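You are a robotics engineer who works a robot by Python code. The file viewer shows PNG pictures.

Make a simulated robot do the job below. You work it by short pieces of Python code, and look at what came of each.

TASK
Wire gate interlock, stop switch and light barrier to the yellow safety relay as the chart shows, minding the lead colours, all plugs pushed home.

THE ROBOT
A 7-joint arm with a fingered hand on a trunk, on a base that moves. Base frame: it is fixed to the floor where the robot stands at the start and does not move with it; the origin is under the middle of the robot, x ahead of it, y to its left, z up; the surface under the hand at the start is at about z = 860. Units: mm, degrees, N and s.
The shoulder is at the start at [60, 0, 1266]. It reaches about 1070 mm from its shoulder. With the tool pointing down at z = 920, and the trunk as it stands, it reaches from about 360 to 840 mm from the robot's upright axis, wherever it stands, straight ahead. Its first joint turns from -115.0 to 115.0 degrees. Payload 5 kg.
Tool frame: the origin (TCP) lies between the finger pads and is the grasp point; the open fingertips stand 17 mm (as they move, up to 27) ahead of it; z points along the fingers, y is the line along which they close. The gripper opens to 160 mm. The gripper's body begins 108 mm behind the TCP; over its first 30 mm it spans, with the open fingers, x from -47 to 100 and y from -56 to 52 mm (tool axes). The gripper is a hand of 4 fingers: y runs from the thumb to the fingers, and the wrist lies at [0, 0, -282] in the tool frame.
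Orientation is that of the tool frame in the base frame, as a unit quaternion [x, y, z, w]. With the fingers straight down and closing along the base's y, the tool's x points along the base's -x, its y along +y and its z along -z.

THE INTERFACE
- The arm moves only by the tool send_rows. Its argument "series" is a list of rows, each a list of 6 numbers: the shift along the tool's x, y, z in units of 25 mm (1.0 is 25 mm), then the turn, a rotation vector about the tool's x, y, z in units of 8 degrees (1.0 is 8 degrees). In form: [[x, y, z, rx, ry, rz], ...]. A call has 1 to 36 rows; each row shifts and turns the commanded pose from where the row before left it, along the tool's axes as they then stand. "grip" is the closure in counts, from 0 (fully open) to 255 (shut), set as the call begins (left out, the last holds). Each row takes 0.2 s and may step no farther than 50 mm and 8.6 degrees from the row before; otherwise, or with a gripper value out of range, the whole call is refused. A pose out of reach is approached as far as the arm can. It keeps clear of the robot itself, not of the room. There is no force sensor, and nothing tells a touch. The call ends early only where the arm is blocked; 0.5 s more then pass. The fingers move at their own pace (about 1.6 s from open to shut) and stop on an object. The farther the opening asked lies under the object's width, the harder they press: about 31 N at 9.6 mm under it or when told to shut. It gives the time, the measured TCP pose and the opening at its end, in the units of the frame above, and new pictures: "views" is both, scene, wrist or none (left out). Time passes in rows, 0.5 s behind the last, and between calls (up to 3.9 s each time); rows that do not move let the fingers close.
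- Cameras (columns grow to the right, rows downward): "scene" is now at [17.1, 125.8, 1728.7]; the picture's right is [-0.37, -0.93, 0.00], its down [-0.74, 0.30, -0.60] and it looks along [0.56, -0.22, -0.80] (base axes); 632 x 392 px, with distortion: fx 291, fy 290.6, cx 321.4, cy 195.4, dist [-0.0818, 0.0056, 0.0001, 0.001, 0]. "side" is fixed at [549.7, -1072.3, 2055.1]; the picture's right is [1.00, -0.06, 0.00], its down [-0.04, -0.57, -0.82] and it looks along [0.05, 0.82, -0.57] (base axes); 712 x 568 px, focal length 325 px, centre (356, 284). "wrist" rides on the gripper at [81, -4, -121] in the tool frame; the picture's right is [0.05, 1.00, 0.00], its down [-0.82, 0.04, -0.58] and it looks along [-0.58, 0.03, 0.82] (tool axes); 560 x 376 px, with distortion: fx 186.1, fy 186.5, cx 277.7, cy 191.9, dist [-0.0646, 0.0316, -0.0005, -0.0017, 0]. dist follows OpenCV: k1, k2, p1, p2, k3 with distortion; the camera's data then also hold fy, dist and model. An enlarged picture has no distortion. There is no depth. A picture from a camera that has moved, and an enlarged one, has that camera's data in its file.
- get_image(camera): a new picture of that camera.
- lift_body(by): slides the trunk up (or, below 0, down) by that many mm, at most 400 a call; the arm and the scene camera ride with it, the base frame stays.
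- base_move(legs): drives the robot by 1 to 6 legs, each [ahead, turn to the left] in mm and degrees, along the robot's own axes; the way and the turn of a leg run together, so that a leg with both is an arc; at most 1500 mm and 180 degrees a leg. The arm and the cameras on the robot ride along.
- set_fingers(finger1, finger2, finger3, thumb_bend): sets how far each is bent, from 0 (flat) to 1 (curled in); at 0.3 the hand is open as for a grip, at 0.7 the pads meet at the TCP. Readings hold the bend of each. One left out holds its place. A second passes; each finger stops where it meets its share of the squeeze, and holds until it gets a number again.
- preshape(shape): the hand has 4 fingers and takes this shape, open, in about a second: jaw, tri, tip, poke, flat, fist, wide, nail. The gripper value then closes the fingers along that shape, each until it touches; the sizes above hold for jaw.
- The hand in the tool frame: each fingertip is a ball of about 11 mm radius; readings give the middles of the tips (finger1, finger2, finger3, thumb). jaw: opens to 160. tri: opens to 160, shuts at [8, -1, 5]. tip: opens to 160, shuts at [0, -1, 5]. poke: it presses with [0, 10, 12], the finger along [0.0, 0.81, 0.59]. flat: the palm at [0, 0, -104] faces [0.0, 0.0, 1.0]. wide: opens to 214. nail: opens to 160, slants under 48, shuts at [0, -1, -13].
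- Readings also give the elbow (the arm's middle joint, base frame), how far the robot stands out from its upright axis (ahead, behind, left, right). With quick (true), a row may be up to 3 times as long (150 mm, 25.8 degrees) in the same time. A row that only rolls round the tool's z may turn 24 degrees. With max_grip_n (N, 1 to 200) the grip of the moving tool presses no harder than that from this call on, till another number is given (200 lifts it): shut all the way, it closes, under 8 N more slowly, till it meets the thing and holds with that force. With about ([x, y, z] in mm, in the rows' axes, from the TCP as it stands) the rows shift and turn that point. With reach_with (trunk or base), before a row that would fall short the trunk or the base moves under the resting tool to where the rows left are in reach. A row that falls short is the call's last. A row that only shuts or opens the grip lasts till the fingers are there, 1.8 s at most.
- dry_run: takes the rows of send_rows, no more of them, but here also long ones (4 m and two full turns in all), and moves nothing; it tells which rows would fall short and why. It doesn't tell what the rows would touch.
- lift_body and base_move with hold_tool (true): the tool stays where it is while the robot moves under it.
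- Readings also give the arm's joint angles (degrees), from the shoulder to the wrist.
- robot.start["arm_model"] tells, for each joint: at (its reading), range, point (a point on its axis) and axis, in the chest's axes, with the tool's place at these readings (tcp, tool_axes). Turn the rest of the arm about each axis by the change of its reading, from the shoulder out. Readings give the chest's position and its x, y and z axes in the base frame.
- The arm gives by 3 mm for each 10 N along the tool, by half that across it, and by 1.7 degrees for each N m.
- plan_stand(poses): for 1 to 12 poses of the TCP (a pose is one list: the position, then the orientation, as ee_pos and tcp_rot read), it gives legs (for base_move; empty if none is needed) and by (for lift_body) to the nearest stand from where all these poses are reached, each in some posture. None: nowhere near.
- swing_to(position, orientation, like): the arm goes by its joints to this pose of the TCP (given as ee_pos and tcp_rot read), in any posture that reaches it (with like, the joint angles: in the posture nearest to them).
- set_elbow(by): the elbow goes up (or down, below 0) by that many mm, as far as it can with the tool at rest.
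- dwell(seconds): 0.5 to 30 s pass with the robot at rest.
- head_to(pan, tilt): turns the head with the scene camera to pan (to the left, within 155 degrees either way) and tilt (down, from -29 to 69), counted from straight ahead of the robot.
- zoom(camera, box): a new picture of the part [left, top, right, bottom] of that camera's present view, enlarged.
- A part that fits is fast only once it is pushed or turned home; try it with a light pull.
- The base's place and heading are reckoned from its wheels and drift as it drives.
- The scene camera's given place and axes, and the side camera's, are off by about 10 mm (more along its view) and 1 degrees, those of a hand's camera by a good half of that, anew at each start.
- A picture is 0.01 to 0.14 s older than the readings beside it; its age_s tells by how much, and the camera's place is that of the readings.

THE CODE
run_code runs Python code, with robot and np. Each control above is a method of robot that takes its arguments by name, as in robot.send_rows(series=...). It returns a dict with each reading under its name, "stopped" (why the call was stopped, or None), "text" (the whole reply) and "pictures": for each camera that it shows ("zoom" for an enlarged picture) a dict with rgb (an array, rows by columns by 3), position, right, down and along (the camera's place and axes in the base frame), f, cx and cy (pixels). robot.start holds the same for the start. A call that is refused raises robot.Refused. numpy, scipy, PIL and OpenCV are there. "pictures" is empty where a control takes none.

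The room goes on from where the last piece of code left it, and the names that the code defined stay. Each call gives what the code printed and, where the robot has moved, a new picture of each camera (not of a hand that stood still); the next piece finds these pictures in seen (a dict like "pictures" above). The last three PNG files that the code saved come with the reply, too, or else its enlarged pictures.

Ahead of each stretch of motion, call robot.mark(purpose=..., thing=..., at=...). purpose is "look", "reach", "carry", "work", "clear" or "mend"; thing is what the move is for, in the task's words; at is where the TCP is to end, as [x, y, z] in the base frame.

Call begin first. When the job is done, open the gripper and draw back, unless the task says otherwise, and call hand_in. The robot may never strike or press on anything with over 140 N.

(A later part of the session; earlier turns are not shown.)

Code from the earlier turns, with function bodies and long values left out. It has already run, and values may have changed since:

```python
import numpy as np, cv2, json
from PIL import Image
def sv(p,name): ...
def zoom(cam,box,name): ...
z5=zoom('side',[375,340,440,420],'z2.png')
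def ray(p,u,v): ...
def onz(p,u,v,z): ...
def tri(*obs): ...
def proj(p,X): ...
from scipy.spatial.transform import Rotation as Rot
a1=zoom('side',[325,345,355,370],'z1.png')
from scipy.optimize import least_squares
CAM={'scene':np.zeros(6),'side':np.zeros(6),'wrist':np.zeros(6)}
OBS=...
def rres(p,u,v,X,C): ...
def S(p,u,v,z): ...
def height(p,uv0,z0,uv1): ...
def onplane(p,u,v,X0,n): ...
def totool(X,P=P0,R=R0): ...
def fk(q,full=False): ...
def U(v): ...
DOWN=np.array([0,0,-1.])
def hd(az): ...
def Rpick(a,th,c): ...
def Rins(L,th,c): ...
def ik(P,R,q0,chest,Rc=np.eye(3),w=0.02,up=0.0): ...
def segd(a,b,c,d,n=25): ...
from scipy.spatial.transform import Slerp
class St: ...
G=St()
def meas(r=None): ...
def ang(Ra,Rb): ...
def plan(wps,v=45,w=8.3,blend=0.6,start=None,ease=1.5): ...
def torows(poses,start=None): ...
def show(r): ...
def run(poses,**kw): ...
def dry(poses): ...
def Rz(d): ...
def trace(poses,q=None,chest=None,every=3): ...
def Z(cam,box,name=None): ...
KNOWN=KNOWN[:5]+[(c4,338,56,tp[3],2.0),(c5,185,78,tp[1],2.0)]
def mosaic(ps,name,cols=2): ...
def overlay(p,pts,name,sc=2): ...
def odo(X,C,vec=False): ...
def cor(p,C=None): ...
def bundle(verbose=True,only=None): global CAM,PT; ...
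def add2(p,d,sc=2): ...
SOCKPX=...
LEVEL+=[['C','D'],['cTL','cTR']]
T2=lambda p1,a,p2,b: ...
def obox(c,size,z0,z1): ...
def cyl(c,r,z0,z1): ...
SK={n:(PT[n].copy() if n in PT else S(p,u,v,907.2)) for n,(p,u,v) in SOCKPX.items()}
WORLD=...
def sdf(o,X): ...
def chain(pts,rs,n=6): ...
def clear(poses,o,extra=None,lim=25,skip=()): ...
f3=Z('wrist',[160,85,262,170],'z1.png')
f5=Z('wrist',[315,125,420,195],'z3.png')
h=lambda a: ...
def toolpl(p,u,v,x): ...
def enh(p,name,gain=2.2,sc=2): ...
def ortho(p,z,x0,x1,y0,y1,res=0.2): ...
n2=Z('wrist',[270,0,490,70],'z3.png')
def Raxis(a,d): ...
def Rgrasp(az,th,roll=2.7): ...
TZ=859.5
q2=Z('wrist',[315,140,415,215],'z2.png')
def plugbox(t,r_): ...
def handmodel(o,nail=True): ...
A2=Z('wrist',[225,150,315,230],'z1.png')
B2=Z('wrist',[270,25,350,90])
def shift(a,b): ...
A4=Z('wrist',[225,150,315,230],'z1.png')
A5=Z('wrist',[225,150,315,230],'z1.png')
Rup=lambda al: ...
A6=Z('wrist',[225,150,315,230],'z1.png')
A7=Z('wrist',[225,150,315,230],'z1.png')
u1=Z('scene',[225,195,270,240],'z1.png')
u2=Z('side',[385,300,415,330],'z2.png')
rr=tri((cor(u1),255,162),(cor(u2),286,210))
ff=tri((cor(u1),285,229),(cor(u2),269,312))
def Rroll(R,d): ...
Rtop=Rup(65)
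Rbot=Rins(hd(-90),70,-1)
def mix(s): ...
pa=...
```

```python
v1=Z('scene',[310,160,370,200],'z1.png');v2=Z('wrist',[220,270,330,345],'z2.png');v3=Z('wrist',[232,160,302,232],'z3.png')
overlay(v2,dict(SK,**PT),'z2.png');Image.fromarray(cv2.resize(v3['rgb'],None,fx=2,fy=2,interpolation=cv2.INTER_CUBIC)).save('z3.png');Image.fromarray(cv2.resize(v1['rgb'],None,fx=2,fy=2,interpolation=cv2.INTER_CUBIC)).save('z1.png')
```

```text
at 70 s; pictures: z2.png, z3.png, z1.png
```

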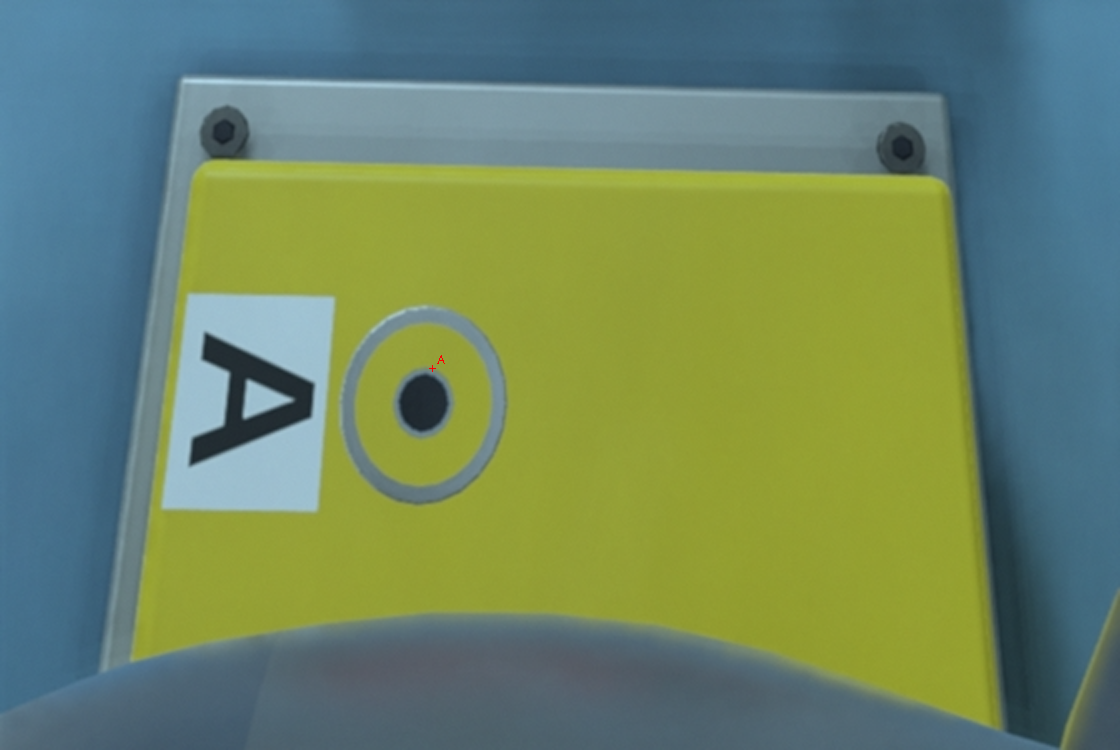

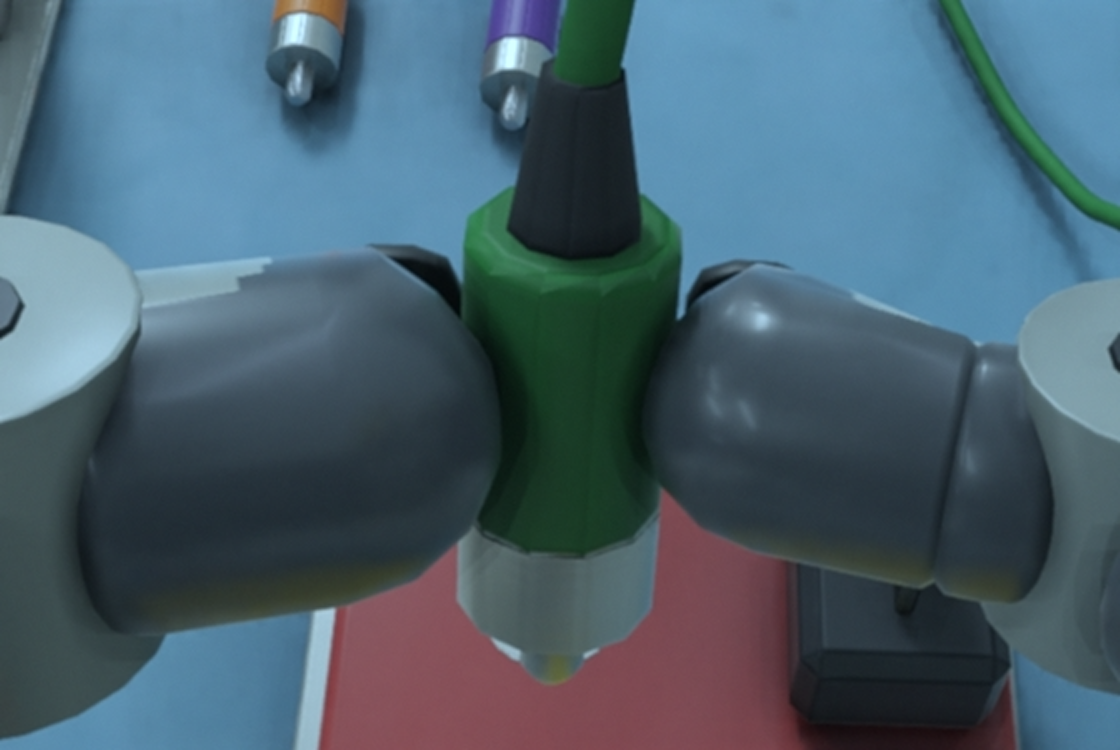

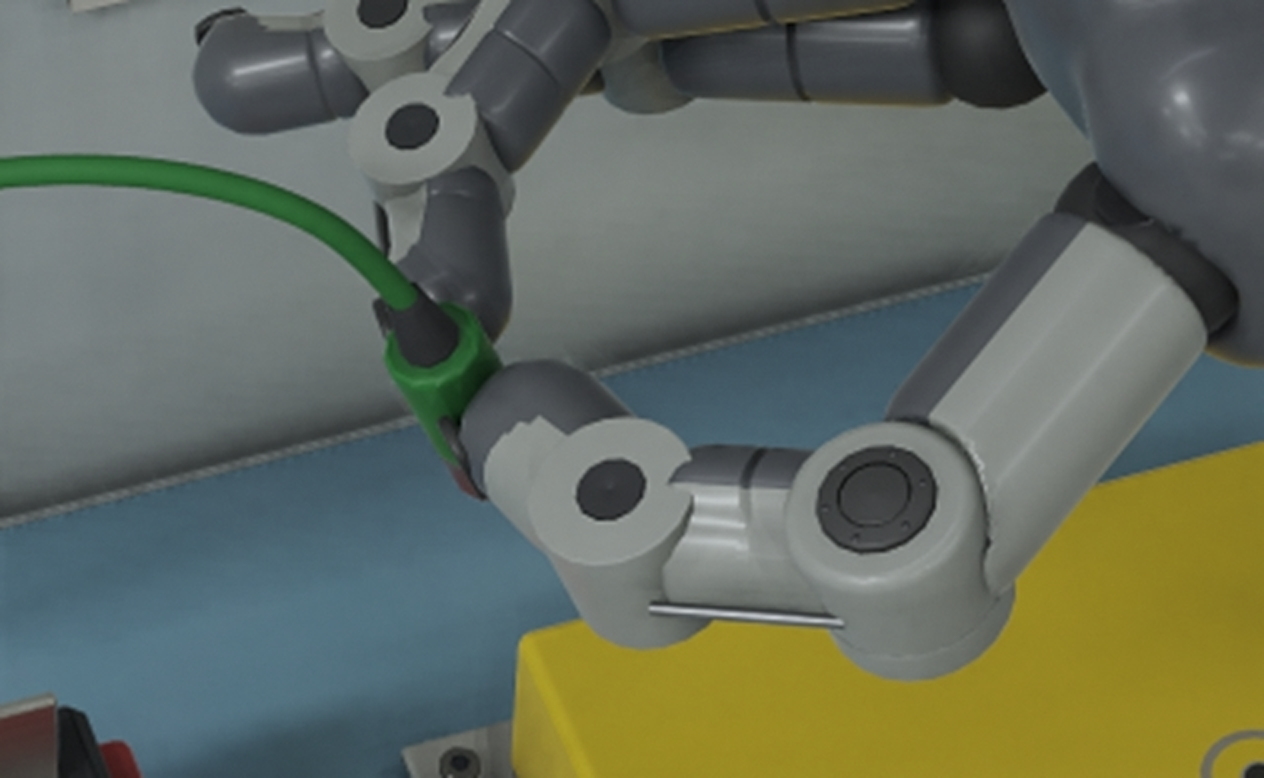

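```python
DIM=dict(R=7.85,Lc=10.,Lb=31.,Lp=10.,rp=2.75,Lr=44.,rr=3.0,L0=32.,r0=4.6)
def basis(a):
    e1=U(np.cross(a,[0.3,0.5,0.8]));return e1,np.cross(a,e1)
def circ(c,a,r,n=90):
    e1,e2=basis(a);t=np.linspace(0,2*np.pi,n);return c+r*(np.cos(t)[:,None]*e1+np.sin(t)[:,None]*e2)
def rings(F,a,D): return dict(front=(F,D['R']),junc=(F-a*D['Lc'],D['R']),back=(F-a*D['Lb'],D['R']),rel=(F-a*D['Lr'],D['rr']),rel0=(F-a*D['L0'],D['r0']))
def plugres(q,picks,F,a,D,sc=2):
    out=[];rg=rings(F,a,D)
    for k,pts in picks.items():
        for u,v in pts:
            u,v=(u+.5)/sc-.5,(v+.5)/sc-.5;o,d=ray(q,u,v)
            if k in rg:
                c,r_=rg[k];X=o+d*((c-o)@a)/(d@a);w=X-c;n=np.linalg.norm(w);nn=w/n;tg=np.cross(a,nn);m=U(np.cross(tg,d));out.append((n-r_)*abs(nn@m))
            elif k in('sil','pinsil'): out.append(abs((F-o)@U(np.cross(d,a)))-(D['R'] if k=='sil' else D['rp']))
            elif k=='pin':
                e=F+a*(D['Lp']-D['rp'])-o;out.append(np.linalg.norm(e-d*(e@d))-D['rp'])
    return np.array(out)
def drawplug(p,F,a,name,extra=(),sc=2,D=None):
    D=D or DIM;im=cv2.resize(p['rgb'],None,fx=sc,fy=sc,interpolation=cv2.INTER_CUBIC);q=cor(p)
    cs=[(circ(c,a,r_),(255,0,0)) for c,r_ in rings(F,a,D).values()];c=F+a*(D['Lp']-D['rp']);cs.append((circ(c,U(c-q['position']),D['rp']),(255,255,0)))
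    for X,col in cs+list(extra):
        for u,v in proj(q,X)[::2]: cv2.circle(im,(int(round((u+.5)*sc-.5)),int(round((v+.5)*sc-.5))),1,col,-1)
    Image.fromarray(im).save(name)
pk_o=dict(front=[(742,308),(733,345),(760,395),(812,419),(866,392),(868,363)],junc=[(672,415),(700,455),(757,474)],back=[(566,530),(590,565),(640,583)],sil=[(620,444),(730,524),(700,352),(820,440)],pin=[(838,293),(858,300),(865,322)],pinsil=[(795,324),(835,356)],rel=[(556,585),(572,600)])
pk_g=dict(back=[(453,440),(480,465),(530,474),(580,455),(605,415),(600,390)],junc=[(522,592),(550,608),(592,611),(632,595),(649,565)],front=[(545,648),(575,663),(610,665),(650,645)],sil=[(485,520),(630,495)],rel=[(466,328),(492,336),(520,328),(462,315)],rel0=[(480,422),(520,440),(560,428)])
pk_h=dict(sil=[(464,290),(459,560),(681,270),(657,560)],junc=[(478,527),(527,554),(583,557),(635,540)],front=[(462,607),(495,640),(545,656),(600,650),(648,612)],back=[(470,257),(497,282),(545,293),(603,293),(655,272)],pin=[(522,660),(535,678),(552,684),(572,677),(584,657)],rel=[(556,80),(585,87),(612,84)],rel0=[(512,233),(540,252),(572,258),(610,255),(638,240)])
keys=list(DIM);zc=868.5
def sph(az,el): return np.array([np.cos(el)*np.cos(az),np.cos(el)*np.sin(az),np.sin(el)])
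def f(x):
    D=dict(zip(keys,x[:9]))
    return np.concatenate([plugres(cor(f5),pk_o,np.r_[x[9:11],zc],sph(x[11],0),D),plugres(cor(f3),pk_g,np.r_[x[12:14],zc],sph(x[14],0),D),plugres(cor(v3),pk_h,x[15:18],sph(x[18],x[19]),D)])
P,R=meas();F0=P+R@[-25,-1,-6]
s=least_squares(f,np.r_[list(DIM.values()),710,113,-1.63,900,108,1.49,F0,-1.6,-1.2],loss='soft_l1',f_scale=.2)
DIM=dict(zip(keys,s.x[:9]));print({k:round(v,2) for k,v in DIM.items()},'rms',np.sqrt(np.mean(s.fun**2)))
Fh,ah=s.x[15:18],sph(s.x[18],s.x[19]);print('in tool',totool(Fh,P,R),np.round(ah@R,3).tolist(),'theta',np.degrees(np.arccos(ah@R[:,2])))
drawplug(v3,Fh,ah,'z1.png');drawplug(v1,Fh,ah,'z2.png');drawplug(f5,np.r_[s.x[9:11],zc],sph(s.x[11],0),'z3.png')
```

```text
{'R': np.float64(7.87), 'Lc': np.float64(10.23), 'Lb': np.float64(33.54), 'Lp': np.float64(9.37), 'rp': np.float64(2.59), 'Lr': np.float64(46.76), 'rr': np.float64(2.69), 'L0': np.float64(34.73), 'r0': np.float64(4.81)} rms 0.19743269303580527
in tool [-25.2  -1.5 -10.3] [-1.0, -0.017, -0.018] theta 91.02388126823175
at 70 s; pictures: z1.png, z2.png, z3.png
```

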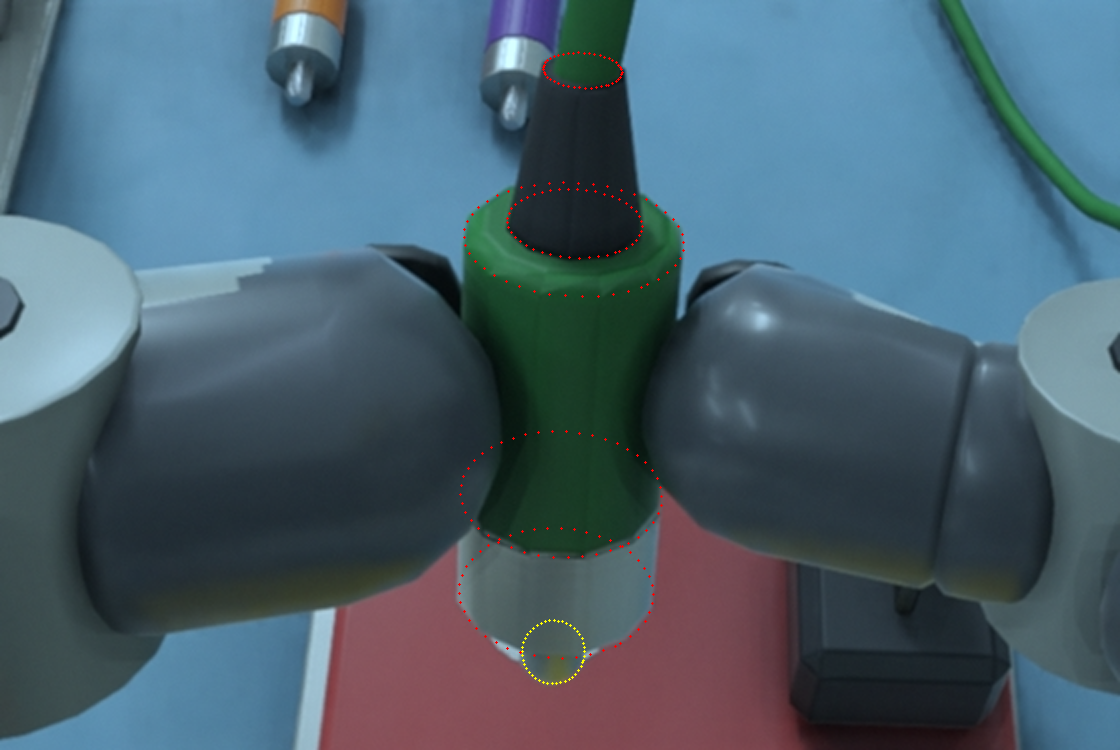

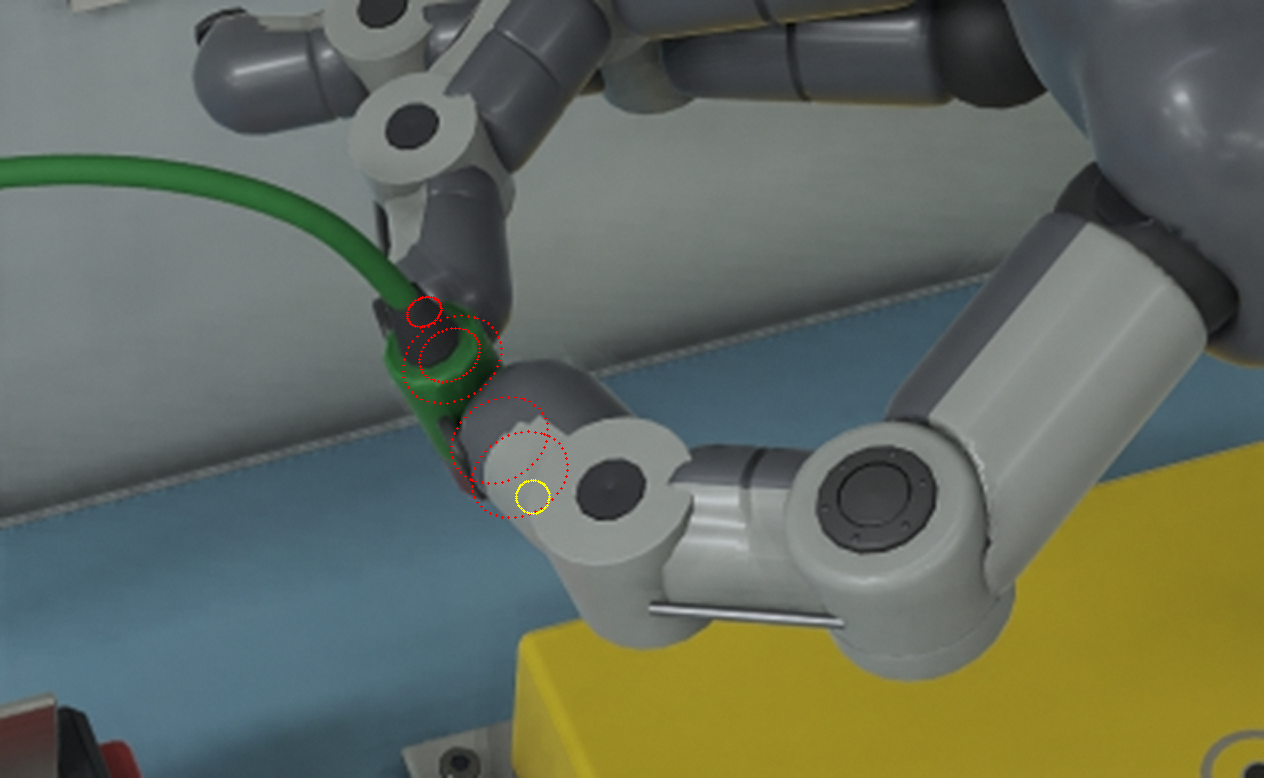

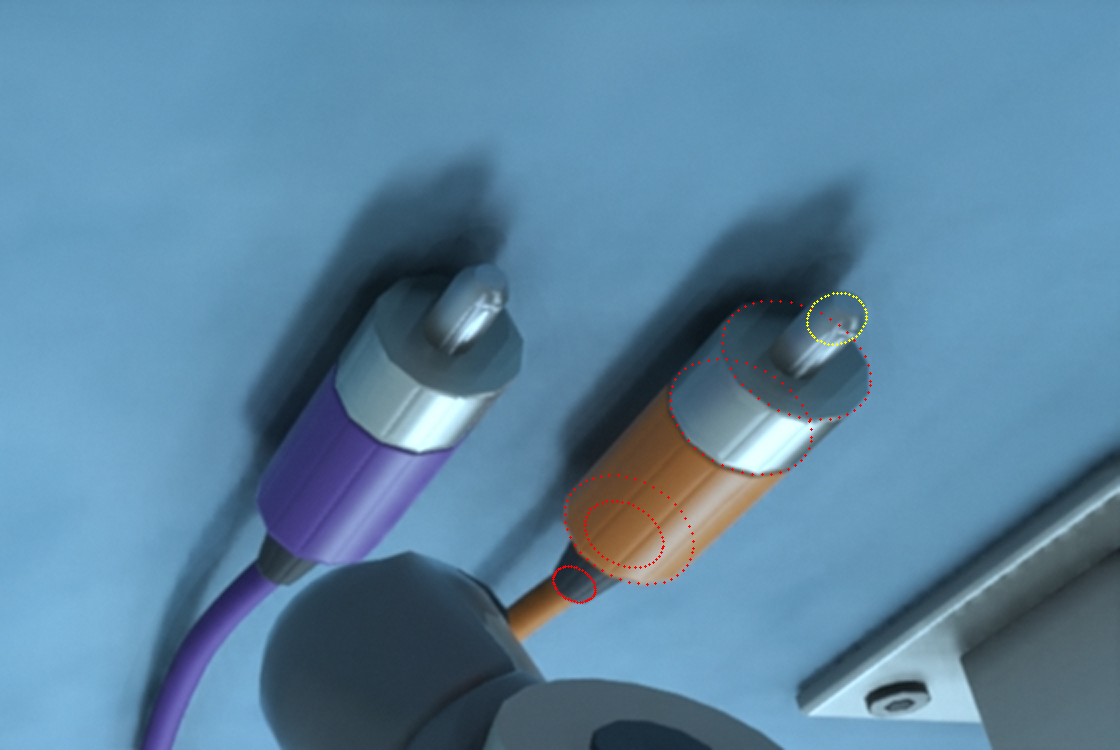

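```python
add2(v2,dict(A=(423,402)));add2(v1,dict(A=(1256,773),heldrel=(402,296),rl2=(459,763)));OBS['A'].append(SOCKPX['A']);add2(v3,dict(heldrel=(584,70),o1t=(299,97)));add2(v2,dict(rl1=(223,131),rl2=(902,147)))
OBS['rl1'].append((z5,191,252));OBS['rs1']+=[(n2,77,47),(B2,230,187)];OBS['rs2']=OBS['rs2'];LEVEL[2]+=['rl1','rl2'];LEVEL[5]+=['A'];add2(q2,dict(o1t=(832,280),p1t=(524,247)))
def pkey(p): return tuple(np.round(p['position'],2))
CAM['dp']={}
_cor0=cor
def cor(p,C=None):
    C=C or CAM;q=_cor0(p,C)
    if p['cam']=='wrist': q['position']=q['position']+C['dp'].get(pkey(p),0)
    return q
def bundle(only=None):
    global CAM,PT
    names=list(OBS);X0=np.concatenate([PT[n] if n in PT else tri(*[(cor(p),u,v) for p,u,v in OBS[n]])[0] for n in names])
    pk=sorted({pkey(p) for n in names for p,u,v in OBS[n] if p['cam']=='wrist'});m=21+3*len(pk)
    x0=np.concatenate([CAM['scene'],CAM['side'],CAM['wrist'],CAM['odo']]+[CAM['dp'].get(k,np.zeros(3)) for k in pk]+[X0])
    def un(x): return {'scene':x[:6],'side':x[6:12],'wrist':x[12:18],'odo':x[18:21],'dp':dict(zip(pk,x[21:m].reshape(-1,3)))},dict(zip(names,x[m:].reshape(-1,3)))
    def f(x):
        C,P=un(x);r=[C['scene']/[7,7,12,.8,.8,.8],C['side']/[7,7,12,.8,.8,.8],C['wrist']/[4,4,6,.5,.5,.5],C['odo']/[4,4,.4],x[21:m]/0.8];cache={}
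        def rr(p,u,v,X,q=None):
            if id(p) not in cache: cache[id(p)]=cor(p,C)
            q=q or cache[id(p)];e=X-q['position'];z=e@q['along']
            return np.array([e@q['right']-z*(u-q['cx'])/q['f'],e@q['down']-z*(v-q['cy'])/q['f']]),z
        for n in names:
            for p,u,v in OBS[n]:
                e,z=rr(p,u,v,P[n]);r.append(e/(0.3+1.2*z/p['f']))
        for p,u,v,X,s in KNOWN: r.append(rr(p,u,v,odo(X,C) if (p.get('old') or p is a1) else X,_cor0(p,C))[0]/s)
        for L in LEVEL:
            z=np.array([P[n][2] for n in L]);r.append((z-z.mean())/0.7)
        r.append([(np.mean([P[n][2] for n in LEVEL[0]])-867.5)/0.7])
        return np.concatenate(r)
    s=least_squares(f,x0,loss='soft_l1',max_nfev=15);CAM,PT=un(s.x)
    sd=np.sqrt(np.diag(np.linalg.inv(s.jac.T@s.jac)))
    for i,k in enumerate(['scene','side','wrist','odo']): print(k,np.round(CAM[k],2).tolist(),np.round(sd[6*i:6*i+len(CAM[k])],2).tolist())
    print('dp',[np.round(v,1).tolist() for v in CAM['dp'].values()])
    for i,n in enumerate(names):
        if only is None or n in only: print(n,PT[n],sd[m+3*i:m+3+3*i],[round(float(np.linalg.norm(rres(p,u,v,PT[n],CAM))),1) for p,u,v in OBS[n]])
def addtips(p,th,fi,s=1.0):
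    P,R=p['tcp'];tp=np.array(G.last['fingertips'])@R.T+P;KNOWN.extend([(p,*th,tp[3],s),(p,*fi,tp[1],s)])
addtips(v3,(h(350),h(425)),(h(783),h(413)))
bundle(only=['A','C','D','grey','blue','red','heldrel','o1t','p1t','rs1','rl1','rl2','cTL','cTR'])
def fitplug(p,picks,x0=None,sc=2):
    P,R=p['tcp'];q=_cor0(p)
    def un(x): return P+R@x[:3],R@U([-np.cos(x[3]),x[4],np.sin(x[3])])
    s=least_squares(lambda x:plugres(q,picks,*un(x),DIM,sc),[-25,-1,-6,.1,0] if x0 is None else x0,loss='soft_l1',f_scale=.2)
    F,a=un(s.x);Ft,at=totool(F,P,R),a@R;print('F tool',Ft,'axis',np.round(at,3).tolist(),'theta %.1f'%np.degrees(np.arccos(at[2])),'at x=0',Ft-at*Ft[0]/at[0],'rms %.2f'%np.sqrt(np.mean(s.fun**2)));return Ft,at
Ft,at=fitplug(v3,pk_h)
```

```text
scene [-18.86, -0.89, 4.55, 0.72, 0.69, 0.47] [2.69, 2.66, 3.27, 0.15, 0.17, 0.12]
side [5.75, -1.24, 0.22, -0.74, -0.9, 0.32] [4.04, 3.64, 5.18, 0.11, 0.14, 0.18]
wrist [5.29, -0.76, -5.45, 0.41, 0.74, 0.52] [0.65, 0.87, 1.11, 0.13, 0.14, 0.12]
odo [1.91, -0.71, -0.03] [1.04, 1.19, 0.07]
dp [[0.3, -0.1, -0.3], [-0.2, 0.1, 0.5], [0.2, 0.0, 0.9], [-0.3, -0.3, 0.0], [-0.5, 0.4, 0.2], [0.1, 0.4, 0.1], [0.0, 0.3, 0.2], [0.1, -0.6, -0.0]]
cTL [ 621.   -12.2 1126. ] [1.2 1.3 1.4] [0.1, 0.1]
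o1t [708.9 102.7 869.4] [0.7 0.9 1.1] [1.0, 0.3, 0.1, 0.4, 0.1, 0.6, 0.1]
p1t [746.8  99.  869.5] [0.8 1.1 1.2] [0.8, 0.8, 0.1, 0.1]
rs1 [838.8  -6.1 867.1] [0.7 1.  1.3] [0.6, 0.1, 0.2, 0.2, 0.7]
red [761.  -40.  906.7] [1.  1.3 1.7] [0.1, 0.1]
C [ 744.5 -260.8  909.3] [1.4 1.6 2.5] [1.4, 1.0]
D [ 741.3 -304.5  908.9] [1.5 1.7 2.5] [1.5, 0.9]
grey [ 732.4 -427.4  906.9] [1.7 1.8 1.8] [0.2, 0.1]
blue [ 723.  -556.6  906.8] [1.9 2.2 1.9] [0.3, 0.1]
cTR [ 587.7 -429.5 1125.9] [1.8 2.2 1.5] [0.4, 1.6]
A [ 750.5 -194.6  933. ] [1.1 2.3 2.4] [18.9, 55.8, 4.1]
heldrel [ 761.1  -94.5 1091.3] [0.8 1.1 1.4] [0.6, 0.3]
rl2 [ 829.2 -141.7  867.2] [1.1 1.1 1.4] [0.7, 0.5]
rl1 [ 717.1 -134.   867.5] [1.  1.2 1.5] [0.3, 1.0]
F tool [-26.   -2.1  -6.7] axis [-0.999, -0.03, -0.013] theta 90.7 at x=0 [ 0.  -1.3 -6.3] rms 0.49
at 70 s; pictures: none, as the robot has not moved
```

```python
OBS['B']=[OBS['A'].pop(1),SOCKPX['B']];LEVEL[5]+=['B'];PT.pop('A')
bundle(only=['A','B','C','D','grey','blue','red','heldrel','o1t','p1t','rs1','rl1','rl2'])
Ft,at=fitplug(v3,pk_h)
def fitring(p,pts,sc=2,Rr=None,z=None):
    q=cor(p)
    def f(x): return [np.linalg.norm(onz(q,(u+.5)/sc-.5,(v+.5)/sc-.5,x[2] if z is None else z)[:2]-x[:2])-(Rr or x[3]) for u,v in pts]
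    c=onz(q,*((np.mean(pts,0)+.5)/sc-.5),905);s=least_squares(f,np.r_[c,12.]);return s.x,np.sqrt(np.mean(s.fun**2))
print(fitring(v2,[(340,403),(507,398),(428,305),(418,505),(363,335),(487,332),(483,473),(357,468)],z=PT['A'][2]),fitring(v2,[(398,403),(448,400),(424,373),(422,432)],z=PT['A'][2]))
```

```text
scene [-19.7, -0.58, 4.89, 0.68, 0.72, 0.49] [2.62, 2.7, 3.15, 0.15, 0.16, 0.11]
side [5.32, 0.11, 0.43, -0.72, -0.88, 0.35] [3.88, 3.62, 4.94, 0.11, 0.13, 0.17]
wrist [5.33, -1.34, -4.2, 0.44, 0.73, 0.52] [0.63, 0.75, 1.05, 0.13, 0.12, 0.11]
odo [1.71, -0.48, -0.04] [0.97, 1.15, 0.07]
dp [[0.2, 0.2, -0.1], [-0.1, -0.1, 0.3], [0.5, 0.0, -0.0], [-0.1, -0.4, -0.1], [-0.5, 0.0, -0.1], [0.2, 0.1, 0.0], [0.1, 0.2, 0.1], [0.2, 0.2, -0.0]]
o1t [709.  103.3 868. ] [0.7 0.8 0.9] [1.2, 0.2, 0.1, 0.4, 0.1, 0.6, 0.1]
p1t [746.8  99.7 868. ] [0.8 1.  0.9] [0.9, 0.8, 0.1, 0.1]
rs1 [838.8  -5.7 865.6] [0.7 0.9 1.1] [0.7, 0.1, 0.2, 0.1, 0.1]
red [761.  -39.5 905. ] [1.  1.2 1.5] [0.1, 0.1]
C [ 744.5 -260.4  906.5] [1.3 1.4 1.5] [0.7, 0.5]
D [ 741.2 -304.1  906.4] [1.4 1.6 1.5] [0.9, 0.5]
grey [ 732.2 -427.2  905.2] [1.5 1.8 1.6] [0.1, 0.1]
blue [ 722.7 -556.5  905.1] [1.8 2.1 1.7] [0.2, 0.1]
A [ 750.8 -173.5  906.7] [0.9 1.1 1.5] [0.1, 0.4]
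heldrel [ 761.3  -93.8 1090.3] [0.8 1.  1.2] [0.3, 0.1]
rl2 [ 829.3 -140.7  865.6] [1.  1.  1.2] [0.1, 0.1]
rl1 [ 717.3 -132.7  865.7] [1.  1.1 1.2] [0.2, 0.5]
B [ 742.5 -257.4  908.1] [1.6 1.7 2. ] [1.6, 31.2]
F tool [-23.5  -1.8  -8.1] axis [-1.0, -0.019, -0.019] theta 91.1 at x=0 [ 0.  -1.3 -7.7] rms 0.13
(array([ 750.9, -173.3,  902.7,   11.2]), np.float64(0.13890724295314705)) (array([ 750.8, -173.5,  916.7,    3.3]), np.float64(0.012404658042891608))
at 70 s; pictures: none, as the robot has not moved
```

```python
OBS['C'].append(OBS['B'][0]);OBS.pop('B');LEVEL[5].remove('B');PT.pop('B')
bundle(only=['A','C','D','grey','blue','red'])
for n in SK: SK[n]=PT[n].copy() if n in PT else (PT['A']+PT['C'])/2
WORLD.update(relay=obox((SK['B']+SK['C'])[:2]/2+hd(0)[:2]*19,(110,187),TZ,SK['A'][2]),redbox=obox(SK['red'][:2]+hd(0)[:2]*19,(110,60),TZ,SK['red'][2]),greybox=obox(SK['grey'][:2]+hd(0)[:2]*19,(110,69),TZ,SK['grey'][2]),bluebox=obox(SK['blue'][:2]+hd(0)[:2]*19,(110,60),TZ,SK['blue'][2]),estop=cyl((780,-430),18,900,938),sensor=obox((776,-560),(32,36),900,957))
Ft,at=fitplug(v3,pk_h)
PV=np.array([0,-1.3,-7.7])
for az in(-90,-80,-72):
  for be in(80,76,72,68):
    Rr=Rins(hd(az),be,-1)
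    for hh in(28.5,23.5):
        print(az,be,hh,end=' ');clear([(SK['A']+[0,0,hh]-Rr@PV,Rr)],10,lim=6)
```

```text
scene [-19.28, -0.4, 3.24, 0.69, 0.69, 0.48] [2.61, 2.7, 3.12, 0.15, 0.16, 0.11]
side [5.01, 0.46, -1.92, -0.7, -0.89, 0.32] [3.84, 3.62, 4.89, 0.11, 0.13, 0.17]
wrist [5.21, -1.4, -4.16, 0.42, 0.75, 0.51] [0.63, 0.74, 1.03, 0.13, 0.12, 0.11]
odo [1.21, -0.6, -0.04] [0.96, 1.14, 0.07]
dp [[0.1, 0.1, -0.0], [-0.0, -0.1, 0.4], [0.5, 0.1, -0.0], [-0.3, -0.4, -0.0], [-0.5, 0.0, -0.2], [0.2, 0.0, -0.0], [0.2, 0.2, 0.0], [0.2, 0.2, -0.1]]
red [761.  -39.5 904.6] [1.  1.2 1.5] [0.1, 0.1]
C [ 745.2 -260.5  905.1] [1.2 1.3 1.2] [0.6, 0.3, 0.4]
D [ 741.5 -304.4  905. ] [1.3 1.5 1.3] [0.2, 0.1]
grey [ 732.3 -427.9  904.8] [1.5 1.8 1.6] [0.1, 0.1]
blue [ 722.8 -557.4  904.8] [1.8 2.1 1.7] [0.2, 0.1]
A [ 750.8 -173.3  905.1] [0.9 1.1 1.3] [0.0, 0.1]
F tool [-23.5  -1.9  -8.1] axis [-1.0, -0.019, -0.019] theta 91.1 at x=0 [ 0.  -1.4 -7.6] rms 0.13
-90 80 28.5 [(('block', 'relay'), (-15.4, 0)), (('f3', 'relay'), (-7.4, 0)), (('palm', 'relay'), (-1.2, 0)), (('wrist', 'estop'), (-0.1, 0))]
-90 80 23.5 [(('block', 'relay'), (-20.4, 0)), (('f3', 'relay'), (-12.4, 0)), (('palm', 'relay'), (-6.2, 0)), (('wrist', 'estop'), (-4.3, 0))]
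-90 76 28.5 [(('block', 'relay'), (-6.6, 0)), (('f3', 'relay'), (-3.8, 0))]
-90 76 23.5 [(('block', 'relay'), (-11.6, 0)), (('f3', 'relay'), (-8.2, 0)), (('palm', 'relay'), (2.0, 0))]
-90 72 28.5 [(('f3', 'relay'), (-0.2, 0)), (('block', 'relay'), (2.4, 0))]
-90 72 23.5 [(('f3', 'relay'), (-4.9, 0)), (('block', 'relay'), (-2.6, 0))]
-90 68 28.5 [(('f3', 'relay'), (2.7, 0))]
-90 68 23.5 [(('f3', 'relay'), (-1.5, 0))]
-80 80 28.5 [(('block', 'relay'), (-15.4, 0)), (('wrist', 'estop'), (-8.3, 0)), (('f3', 'relay'), (-4.9, 0)), (('palm', 'relay'), (-1.2, 0))]
-80 80 23.5 [(('block', 'relay'), (-20.4, 0)), (('wrist', 'estop'), (-13.3, 0)), (('f3', 'relay'), (-9.3, 0)), (('palm', 'relay'), (-6.2, 0))]
-80 76 28.5 [(('block', 'relay'), (-6.6, 0)), (('f3', 'relay'), (-0.3, 0))]
-80 76 23.5 [(('block', 'relay'), (-11.6, 0)), (('f3', 'relay'), (-5.0, 0)), (('palm', 'relay'), (2.0, 0)), (('wrist', 'estop'), (5.6, 0))]
-80 72 28.5 [(('block', 'relay'), (2.4, 0)), (('f3', 'relay'), (3.9, 0))]
-80 72 23.5 [(('block', 'relay'), (-2.6, 0)), (('f3', 'relay'), (-0.4, 0))]
-80 68 28.5 []
-80 68 23.5 [(('f3', 'relay'), (3.2, 0))]
-72 80 28.5 [(('block', 'relay'), (-15.4, 0)), (('wrist', 'estop'), (-2.7, 0)), (('f3', 'relay'), (-2.3, 0)), (('palm', 'relay'), (-1.2, 0))]
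-72 80 23.5 [(('block', 'relay'), (-20.4, 0)), (('wrist', 'estop'), (-7.2, 0)), (('f3', 'relay'), (-7.0, 0)), (('palm', 'relay'), (-6.2, 0))]
-72 76 28.5 [(('block', 'relay'), (-6.6, 0)), (('f3', 'relay'), (2.8, 0))]
-72 76 23.5 [(('block', 'relay'), (-11.6, 0)), (('f3', 'relay'), (-1.5, 0)), (('palm', 'relay'), (2.0, 0))]
-72 72 28.5 [(('block', 'relay'), (2.4, 0))]
-72 72 23.5 [(('block', 'relay'), (-2.6, 0)), (('f3', 'relay'), (3.1, 0))]
-72 68 28.5 []
-72 68 23.5 []
at 70 s; pictures: none, as the robot has not moved
```

```python
def tipc(Ft,at): return Ft+at*(DIM['Lp']-DIM['rp'])   # centre of the pin's round end, tool frame
Ri=Rins(hd(-78),72,-1)
t=SK['A']+[0,0,22+DIM['rp']]-Ri@tipc(Ft,at)
pa=plan([(t+[0,15,45],Ri),(t,Ri)],v=25,w=5,ease=2,blend=1);clear(pa,10,lim=25);trace(pa,every=4)
r=run(pa)
v4=Z('wrist',[222,165,312,265]);v5=Z('scene',[325,175,385,215])
def up2(p,name): Image.fromarray(cv2.resize(p['rgb'],None,fx=2,fy=2,interpolation=cv2.INTER_CUBIC)).save(name)
def drawnow(p,name,sock=None):
    P,R=p['tcp'];dp=CAM['dp'].get(pkey(p),0) if p['cam']=='wrist' else 0
    ex=[] if sock is None else [(circ(sock,DOWN,11.2),(0,255,255)),(circ(sock,DOWN,3.3,40),(0,255,255))]
    drawplug(p,P+R@Ft+dp,R@at,name,ex)
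drawnow(v4,'z1.png',SK['A']);drawnow(v5,'z2.png',SK['A'])
```

```text
[(('f3', 'relay'), (23.5, 7))]
0 [ 761.  -98. 1061.] [  37.   54.   -1.   92.   14.  112. -100.] e0.0 elb [ 553. -205. 1461.] card 150
4 [ 751. -141.  995.] [  39.   68.   -0.   74.   -2.  124. -109.] e0.0 elb [ 577. -235. 1371.] card 142
7 [ 750. -156.  956.] [  39.   75.   -1.   67.   -4.  127. -111.] e0.0 elb [ 582. -245. 1329.] card 124
t 71.8 stopped None P [ 747.8 -155.6  956. ] err [-2.4  0.4  0.1] rot err [0.16, 0.24, -0.22] w 9.1 bend [0.16, 0.72, 0.22, 0.58] 
 tips [[29.6, 106.0, -0.1], [-0.1, 14.7, -11.3], [-29.4, 99.6, 2.2], [-0.1, -17.7, -15.3]] q [42.0, 74.6, 3.6, 67.9, -6.0, 124.0, -107.1] elb [573.7, -257.4, 1329.3] chest [226.2, -0.7, 1265.2]
at 72 s; pictures: scene, wrist, side, z1.png, z2.png
```

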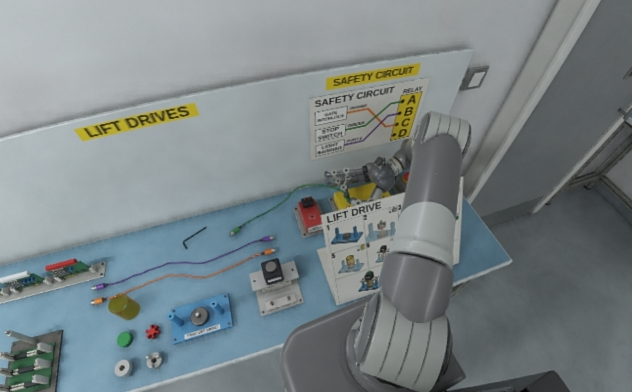

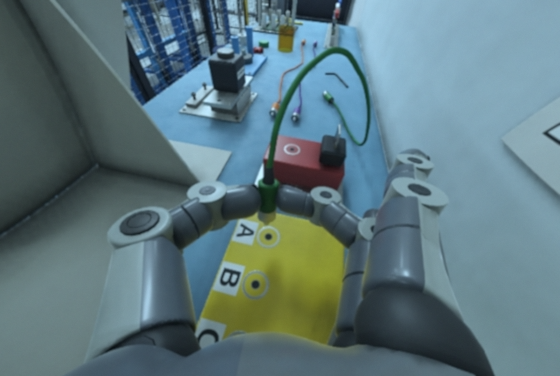

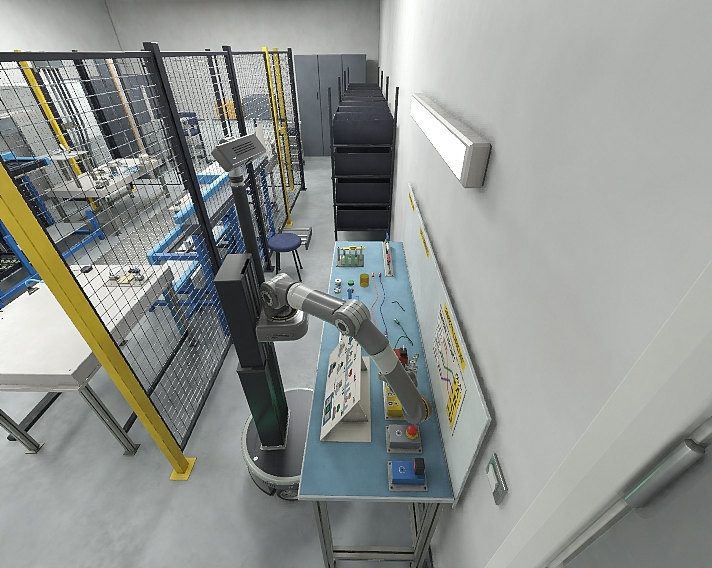

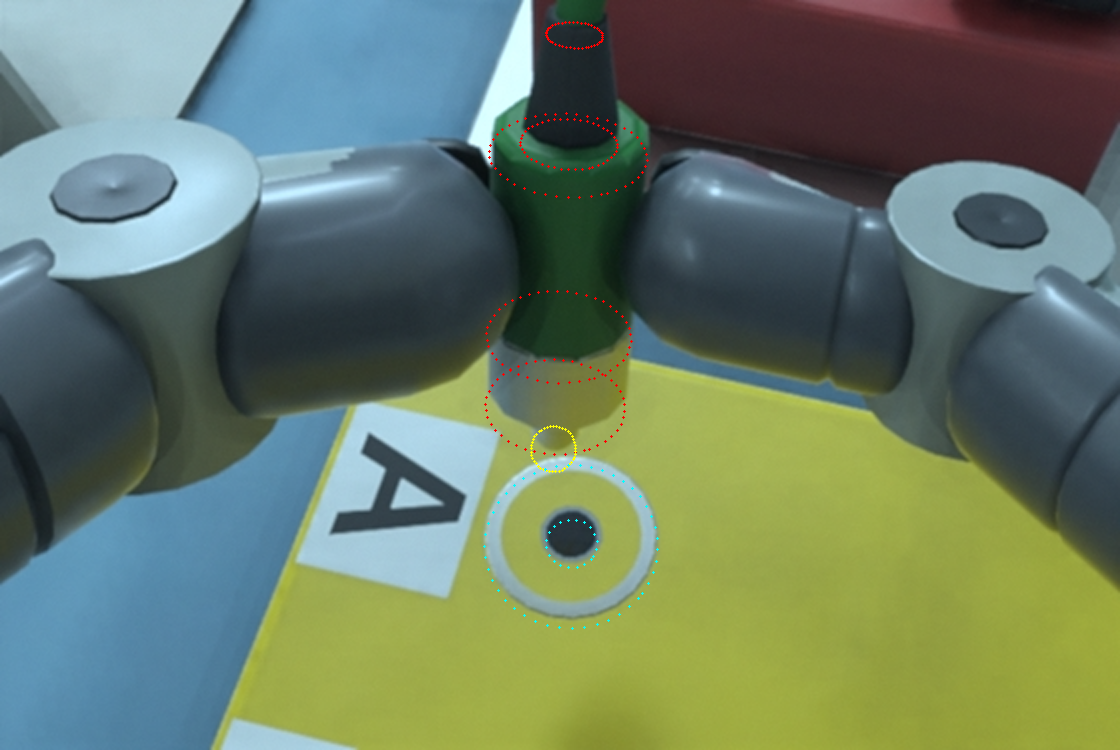

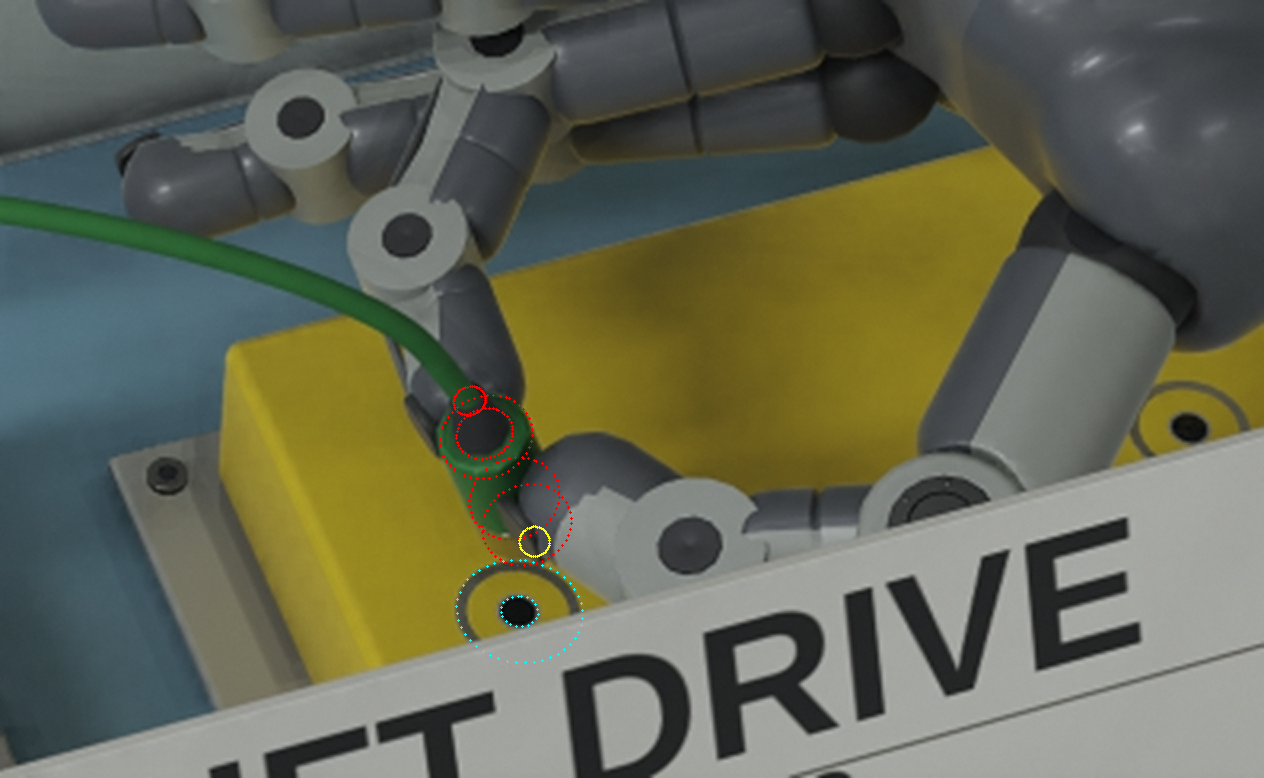

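```python
from scipy.ndimage import map_coordinates
def ringfit(p,c0,Rm=10.35,fixR=False,z=None,hw=0.9,span=2.2,dbg=None,angs=None):
    """centre line of the painted ring -> centre (3D). If fixR the depth comes from its size."""
    q=_cor0(p);im=cv2.GaussianBlur(cv2.cvtColor(p['rgb'],cv2.COLOR_RGB2LAB).astype(np.float32),(0,0),0.8);c=np.array(c0,float);Rr=Rm
    for it in range(4):
        ts=np.radians(np.arange(0,360,4) if angs is None else angs);rs=np.arange(-span-hw-1,span+hw+1.01,0.05);pts=[];sc_=[]
        for t in ts:
            e=np.array([np.cos(t),np.sin(t),0]);uv=proj(q,c+(Rr+rs)[:,None]*e)
            if uv.min()<1 or uv[:,0].max()>im.shape[1]-2 or uv[:,1].max()>im.shape[0]-2: continue
            pr=np.stack([map_coordinates(im[...,k],[uv[:,1],uv[:,0]],order=1) for k in range(3)],1);g=np.gradient(pr,axis=0);k=int(round(hw/0.05))
            s_=-(g[:-2*k]*g[2*k:]).sum(1);i=np.argmax(s_)
            if 0<i<len(s_)-1 and s_[i]>0: pts.append(uv[i+k]);sc_.append(s_[i])
        pts=np.array(pts);sc_=np.array(sc_);ok=sc_>0.25*np.percentile(sc_,70);pts=pts[ok]
        rays=np.array([ray(q,u,v)[1] for u,v in pts]);o=q['position']
        def f(x):
            zz=x[2] if fixR else (c0[2] if z is None else z);X=o+rays*((zz-o[2])/rays[:,2])[:,None];return np.linalg.norm(X[:,:2]-x[:2],axis=1)-(Rm if fixR else x[2])
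        s=least_squares(f,np.r_[c[:2],c[2] if fixR else Rr],loss='cauchy',f_scale=0.12)
        if fixR: c=s.x
        else: c=np.r_[s.x[:2],c0[2] if z is None else z];Rr=s.x[2]
        span=max(0.7,span*0.6)
    return c,round(float(Rr),3),int((np.abs(s.fun)<0.25).sum()),round(float(np.median(np.abs(s.fun))),3)
for z in(903,905,907):
    print(z,ringfit(v2,SK['A'],z=z),ringfit(v4,SK['A'],z=z))
for p in(f5,A2,A4,A5,A6,A7,v3,v4):
    P,R=p['tcp'];q=_cor0(p);print((q['position']-P)@R,np.round(np.degrees(Rot.from_matrix(R.T@np.stack([q['right'],q['down'],q['along']],1)).as_rotvec()),2).tolist())
```

```text
903 (array([ 750.3, -173.4,  903. ]), 10.181, 90, 0.048) (array([ 750.3, -171.1,  903. ]), 10.261, 90, 0.049)
905 (array([ 750.3, -173.5,  905. ]), 10.107, 90, 0.048) (array([ 750.4, -172. ,  905. ]), 10.141, 90, 0.05)
907 (array([ 750.4, -173.5,  907. ]), 10.037, 90, 0.048) (array([ 750.5, -172.9,  907. ]), 10.025, 89, 0.049)
[  85.8    2.5 -125.8] [-28.51, -25.72, 84.43]
[  85.8    1.4 -123.9] [-28.46, -25.63, 84.36]
[  85.     1.3 -123.6] [-28.47, -25.75, 84.38]
[  85.1    1.6 -122.4] [-28.55, -25.71, 84.32]
[  86.     1.6 -121.6] [-28.39, -25.88, 84.39]
[  85.5    1.4 -125.1] [-28.5, -25.57, 84.34]
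[  83.9    0.2 -125.2] [-28.47, -25.79, 84.33]
[  85.2    0.2 -123.7] [-28.49, -25.66, 84.29]
at 72 s; pictures: none, as the robot has not moved
```

```python
CT=np.array([85.3,1.3,-123.9]);CR=Rot.from_rotvec(np.radians([-28.48,-25.71,84.35])).as_matrix()
def camtcp(p):
    q=_cor0(p);R=np.stack([q['right'],q['down'],q['along']],1)@CR.T;return q['position']-R@CT,R
_Z=Z
def Z(cam,box,name=None):
    p=_Z(cam,box,name)
    if cam=='wrist': p['tcp']=camtcp(p)
    return p
for p in(v3,v4,A4,A5): p['tcp']=camtcp(p)
Ft,at=fitplug(v3,pk_h)
def drawnow(p,name,sock=None,ref=None):
    P,R=(ref or p)['tcp']
    ex=[] if sock is None else [(circ(sock,DOWN,10),(0,255,255)),(circ(sock,DOWN,3.3,40),(0,255,255))]
    global cor
    c_=cor;cor=_cor0;drawplug(p,P+R@Ft,R@at,name,ex);cor=c_
sk,*info=ringfit(v4,SK['A'],Rm=10.0,fixR=True);P,R=v4['tcp'];print(sk,info,'tcp',P,G.P,'pin centre - socket',P+R@tipc(Ft,at)-sk,'axis',(R@at).round(3).tolist())
drawnow(v4,'z1.png',sk)
```

```text
F tool [-22.   -0.7  -6.6] axis [-1.0, -0.019, -0.019] theta 91.1 at x=0 [ 0.  -0.2 -6.2] rms 0.13
[ 750.6 -173.1  907.4] [10.0, 89, 0.047] tcp [ 746.8 -155.5  955.9] [ 750.2 -156.   955.9] pin centre - socket [-2.4  2.3 23.1] axis [0.026, -0.323, -0.946]
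at 72 s; pictures: z1.png
```

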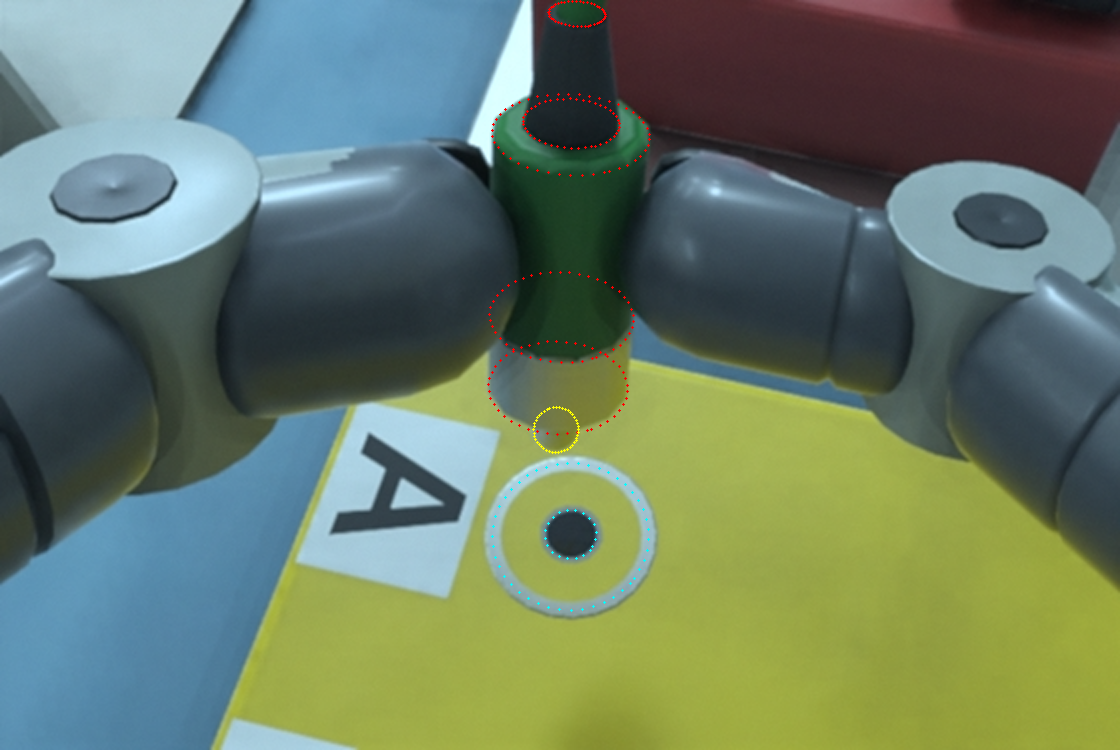

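```python
d=np.array([0,0.3,4.3])-(P+R@tipc(Ft,at)-sk)
r=run(plan([(G.P+d,G.R)],v=8))
def look(sk0,name='z1.png',angs=None):
    p=Z('wrist',[222,165,312,255]);P,R=p['tcp'];c,*info=ringfit(p,sk0,Rm=10.0,fixR=True,angs=angs);off=P+R@tipc(Ft,at)-c
    print('socket',c,info,'pin centre - socket',off.round(2).tolist(),'axis',(R@at).round(3).tolist());drawnow(p,name,c);return p,c,off
v6,sk,off=look(sk)
```

```text
t 72.9 stopped None P [ 750.5 -157.8  938.1] err [-2.1  0.3  0.9] rot err [0.16, 0.24, -0.22] w 9.3 bend [0.16, 0.73, 0.23, 0.58] 
 tips [[29.6, 106.0, -0.1], [-0.1, 14.7, -11.3], [-29.4, 99.6, 2.2], [-0.1, -17.7, -15.3]] q [42.1, 77.7, 3.8, 64.5, -6.5, 124.4, -107.0] elb [571.3, -254.9, 1307.3] chest [226.1, -0.7, 1265.2]
socket [ 751.1 -173.   905.1] [10.0, 50, 0.045] pin centre - socket [1.02, -0.85, 5.56] axis [0.025, -0.324, -0.946]
at 73 s; pictures: scene, wrist, side, z1.png
```

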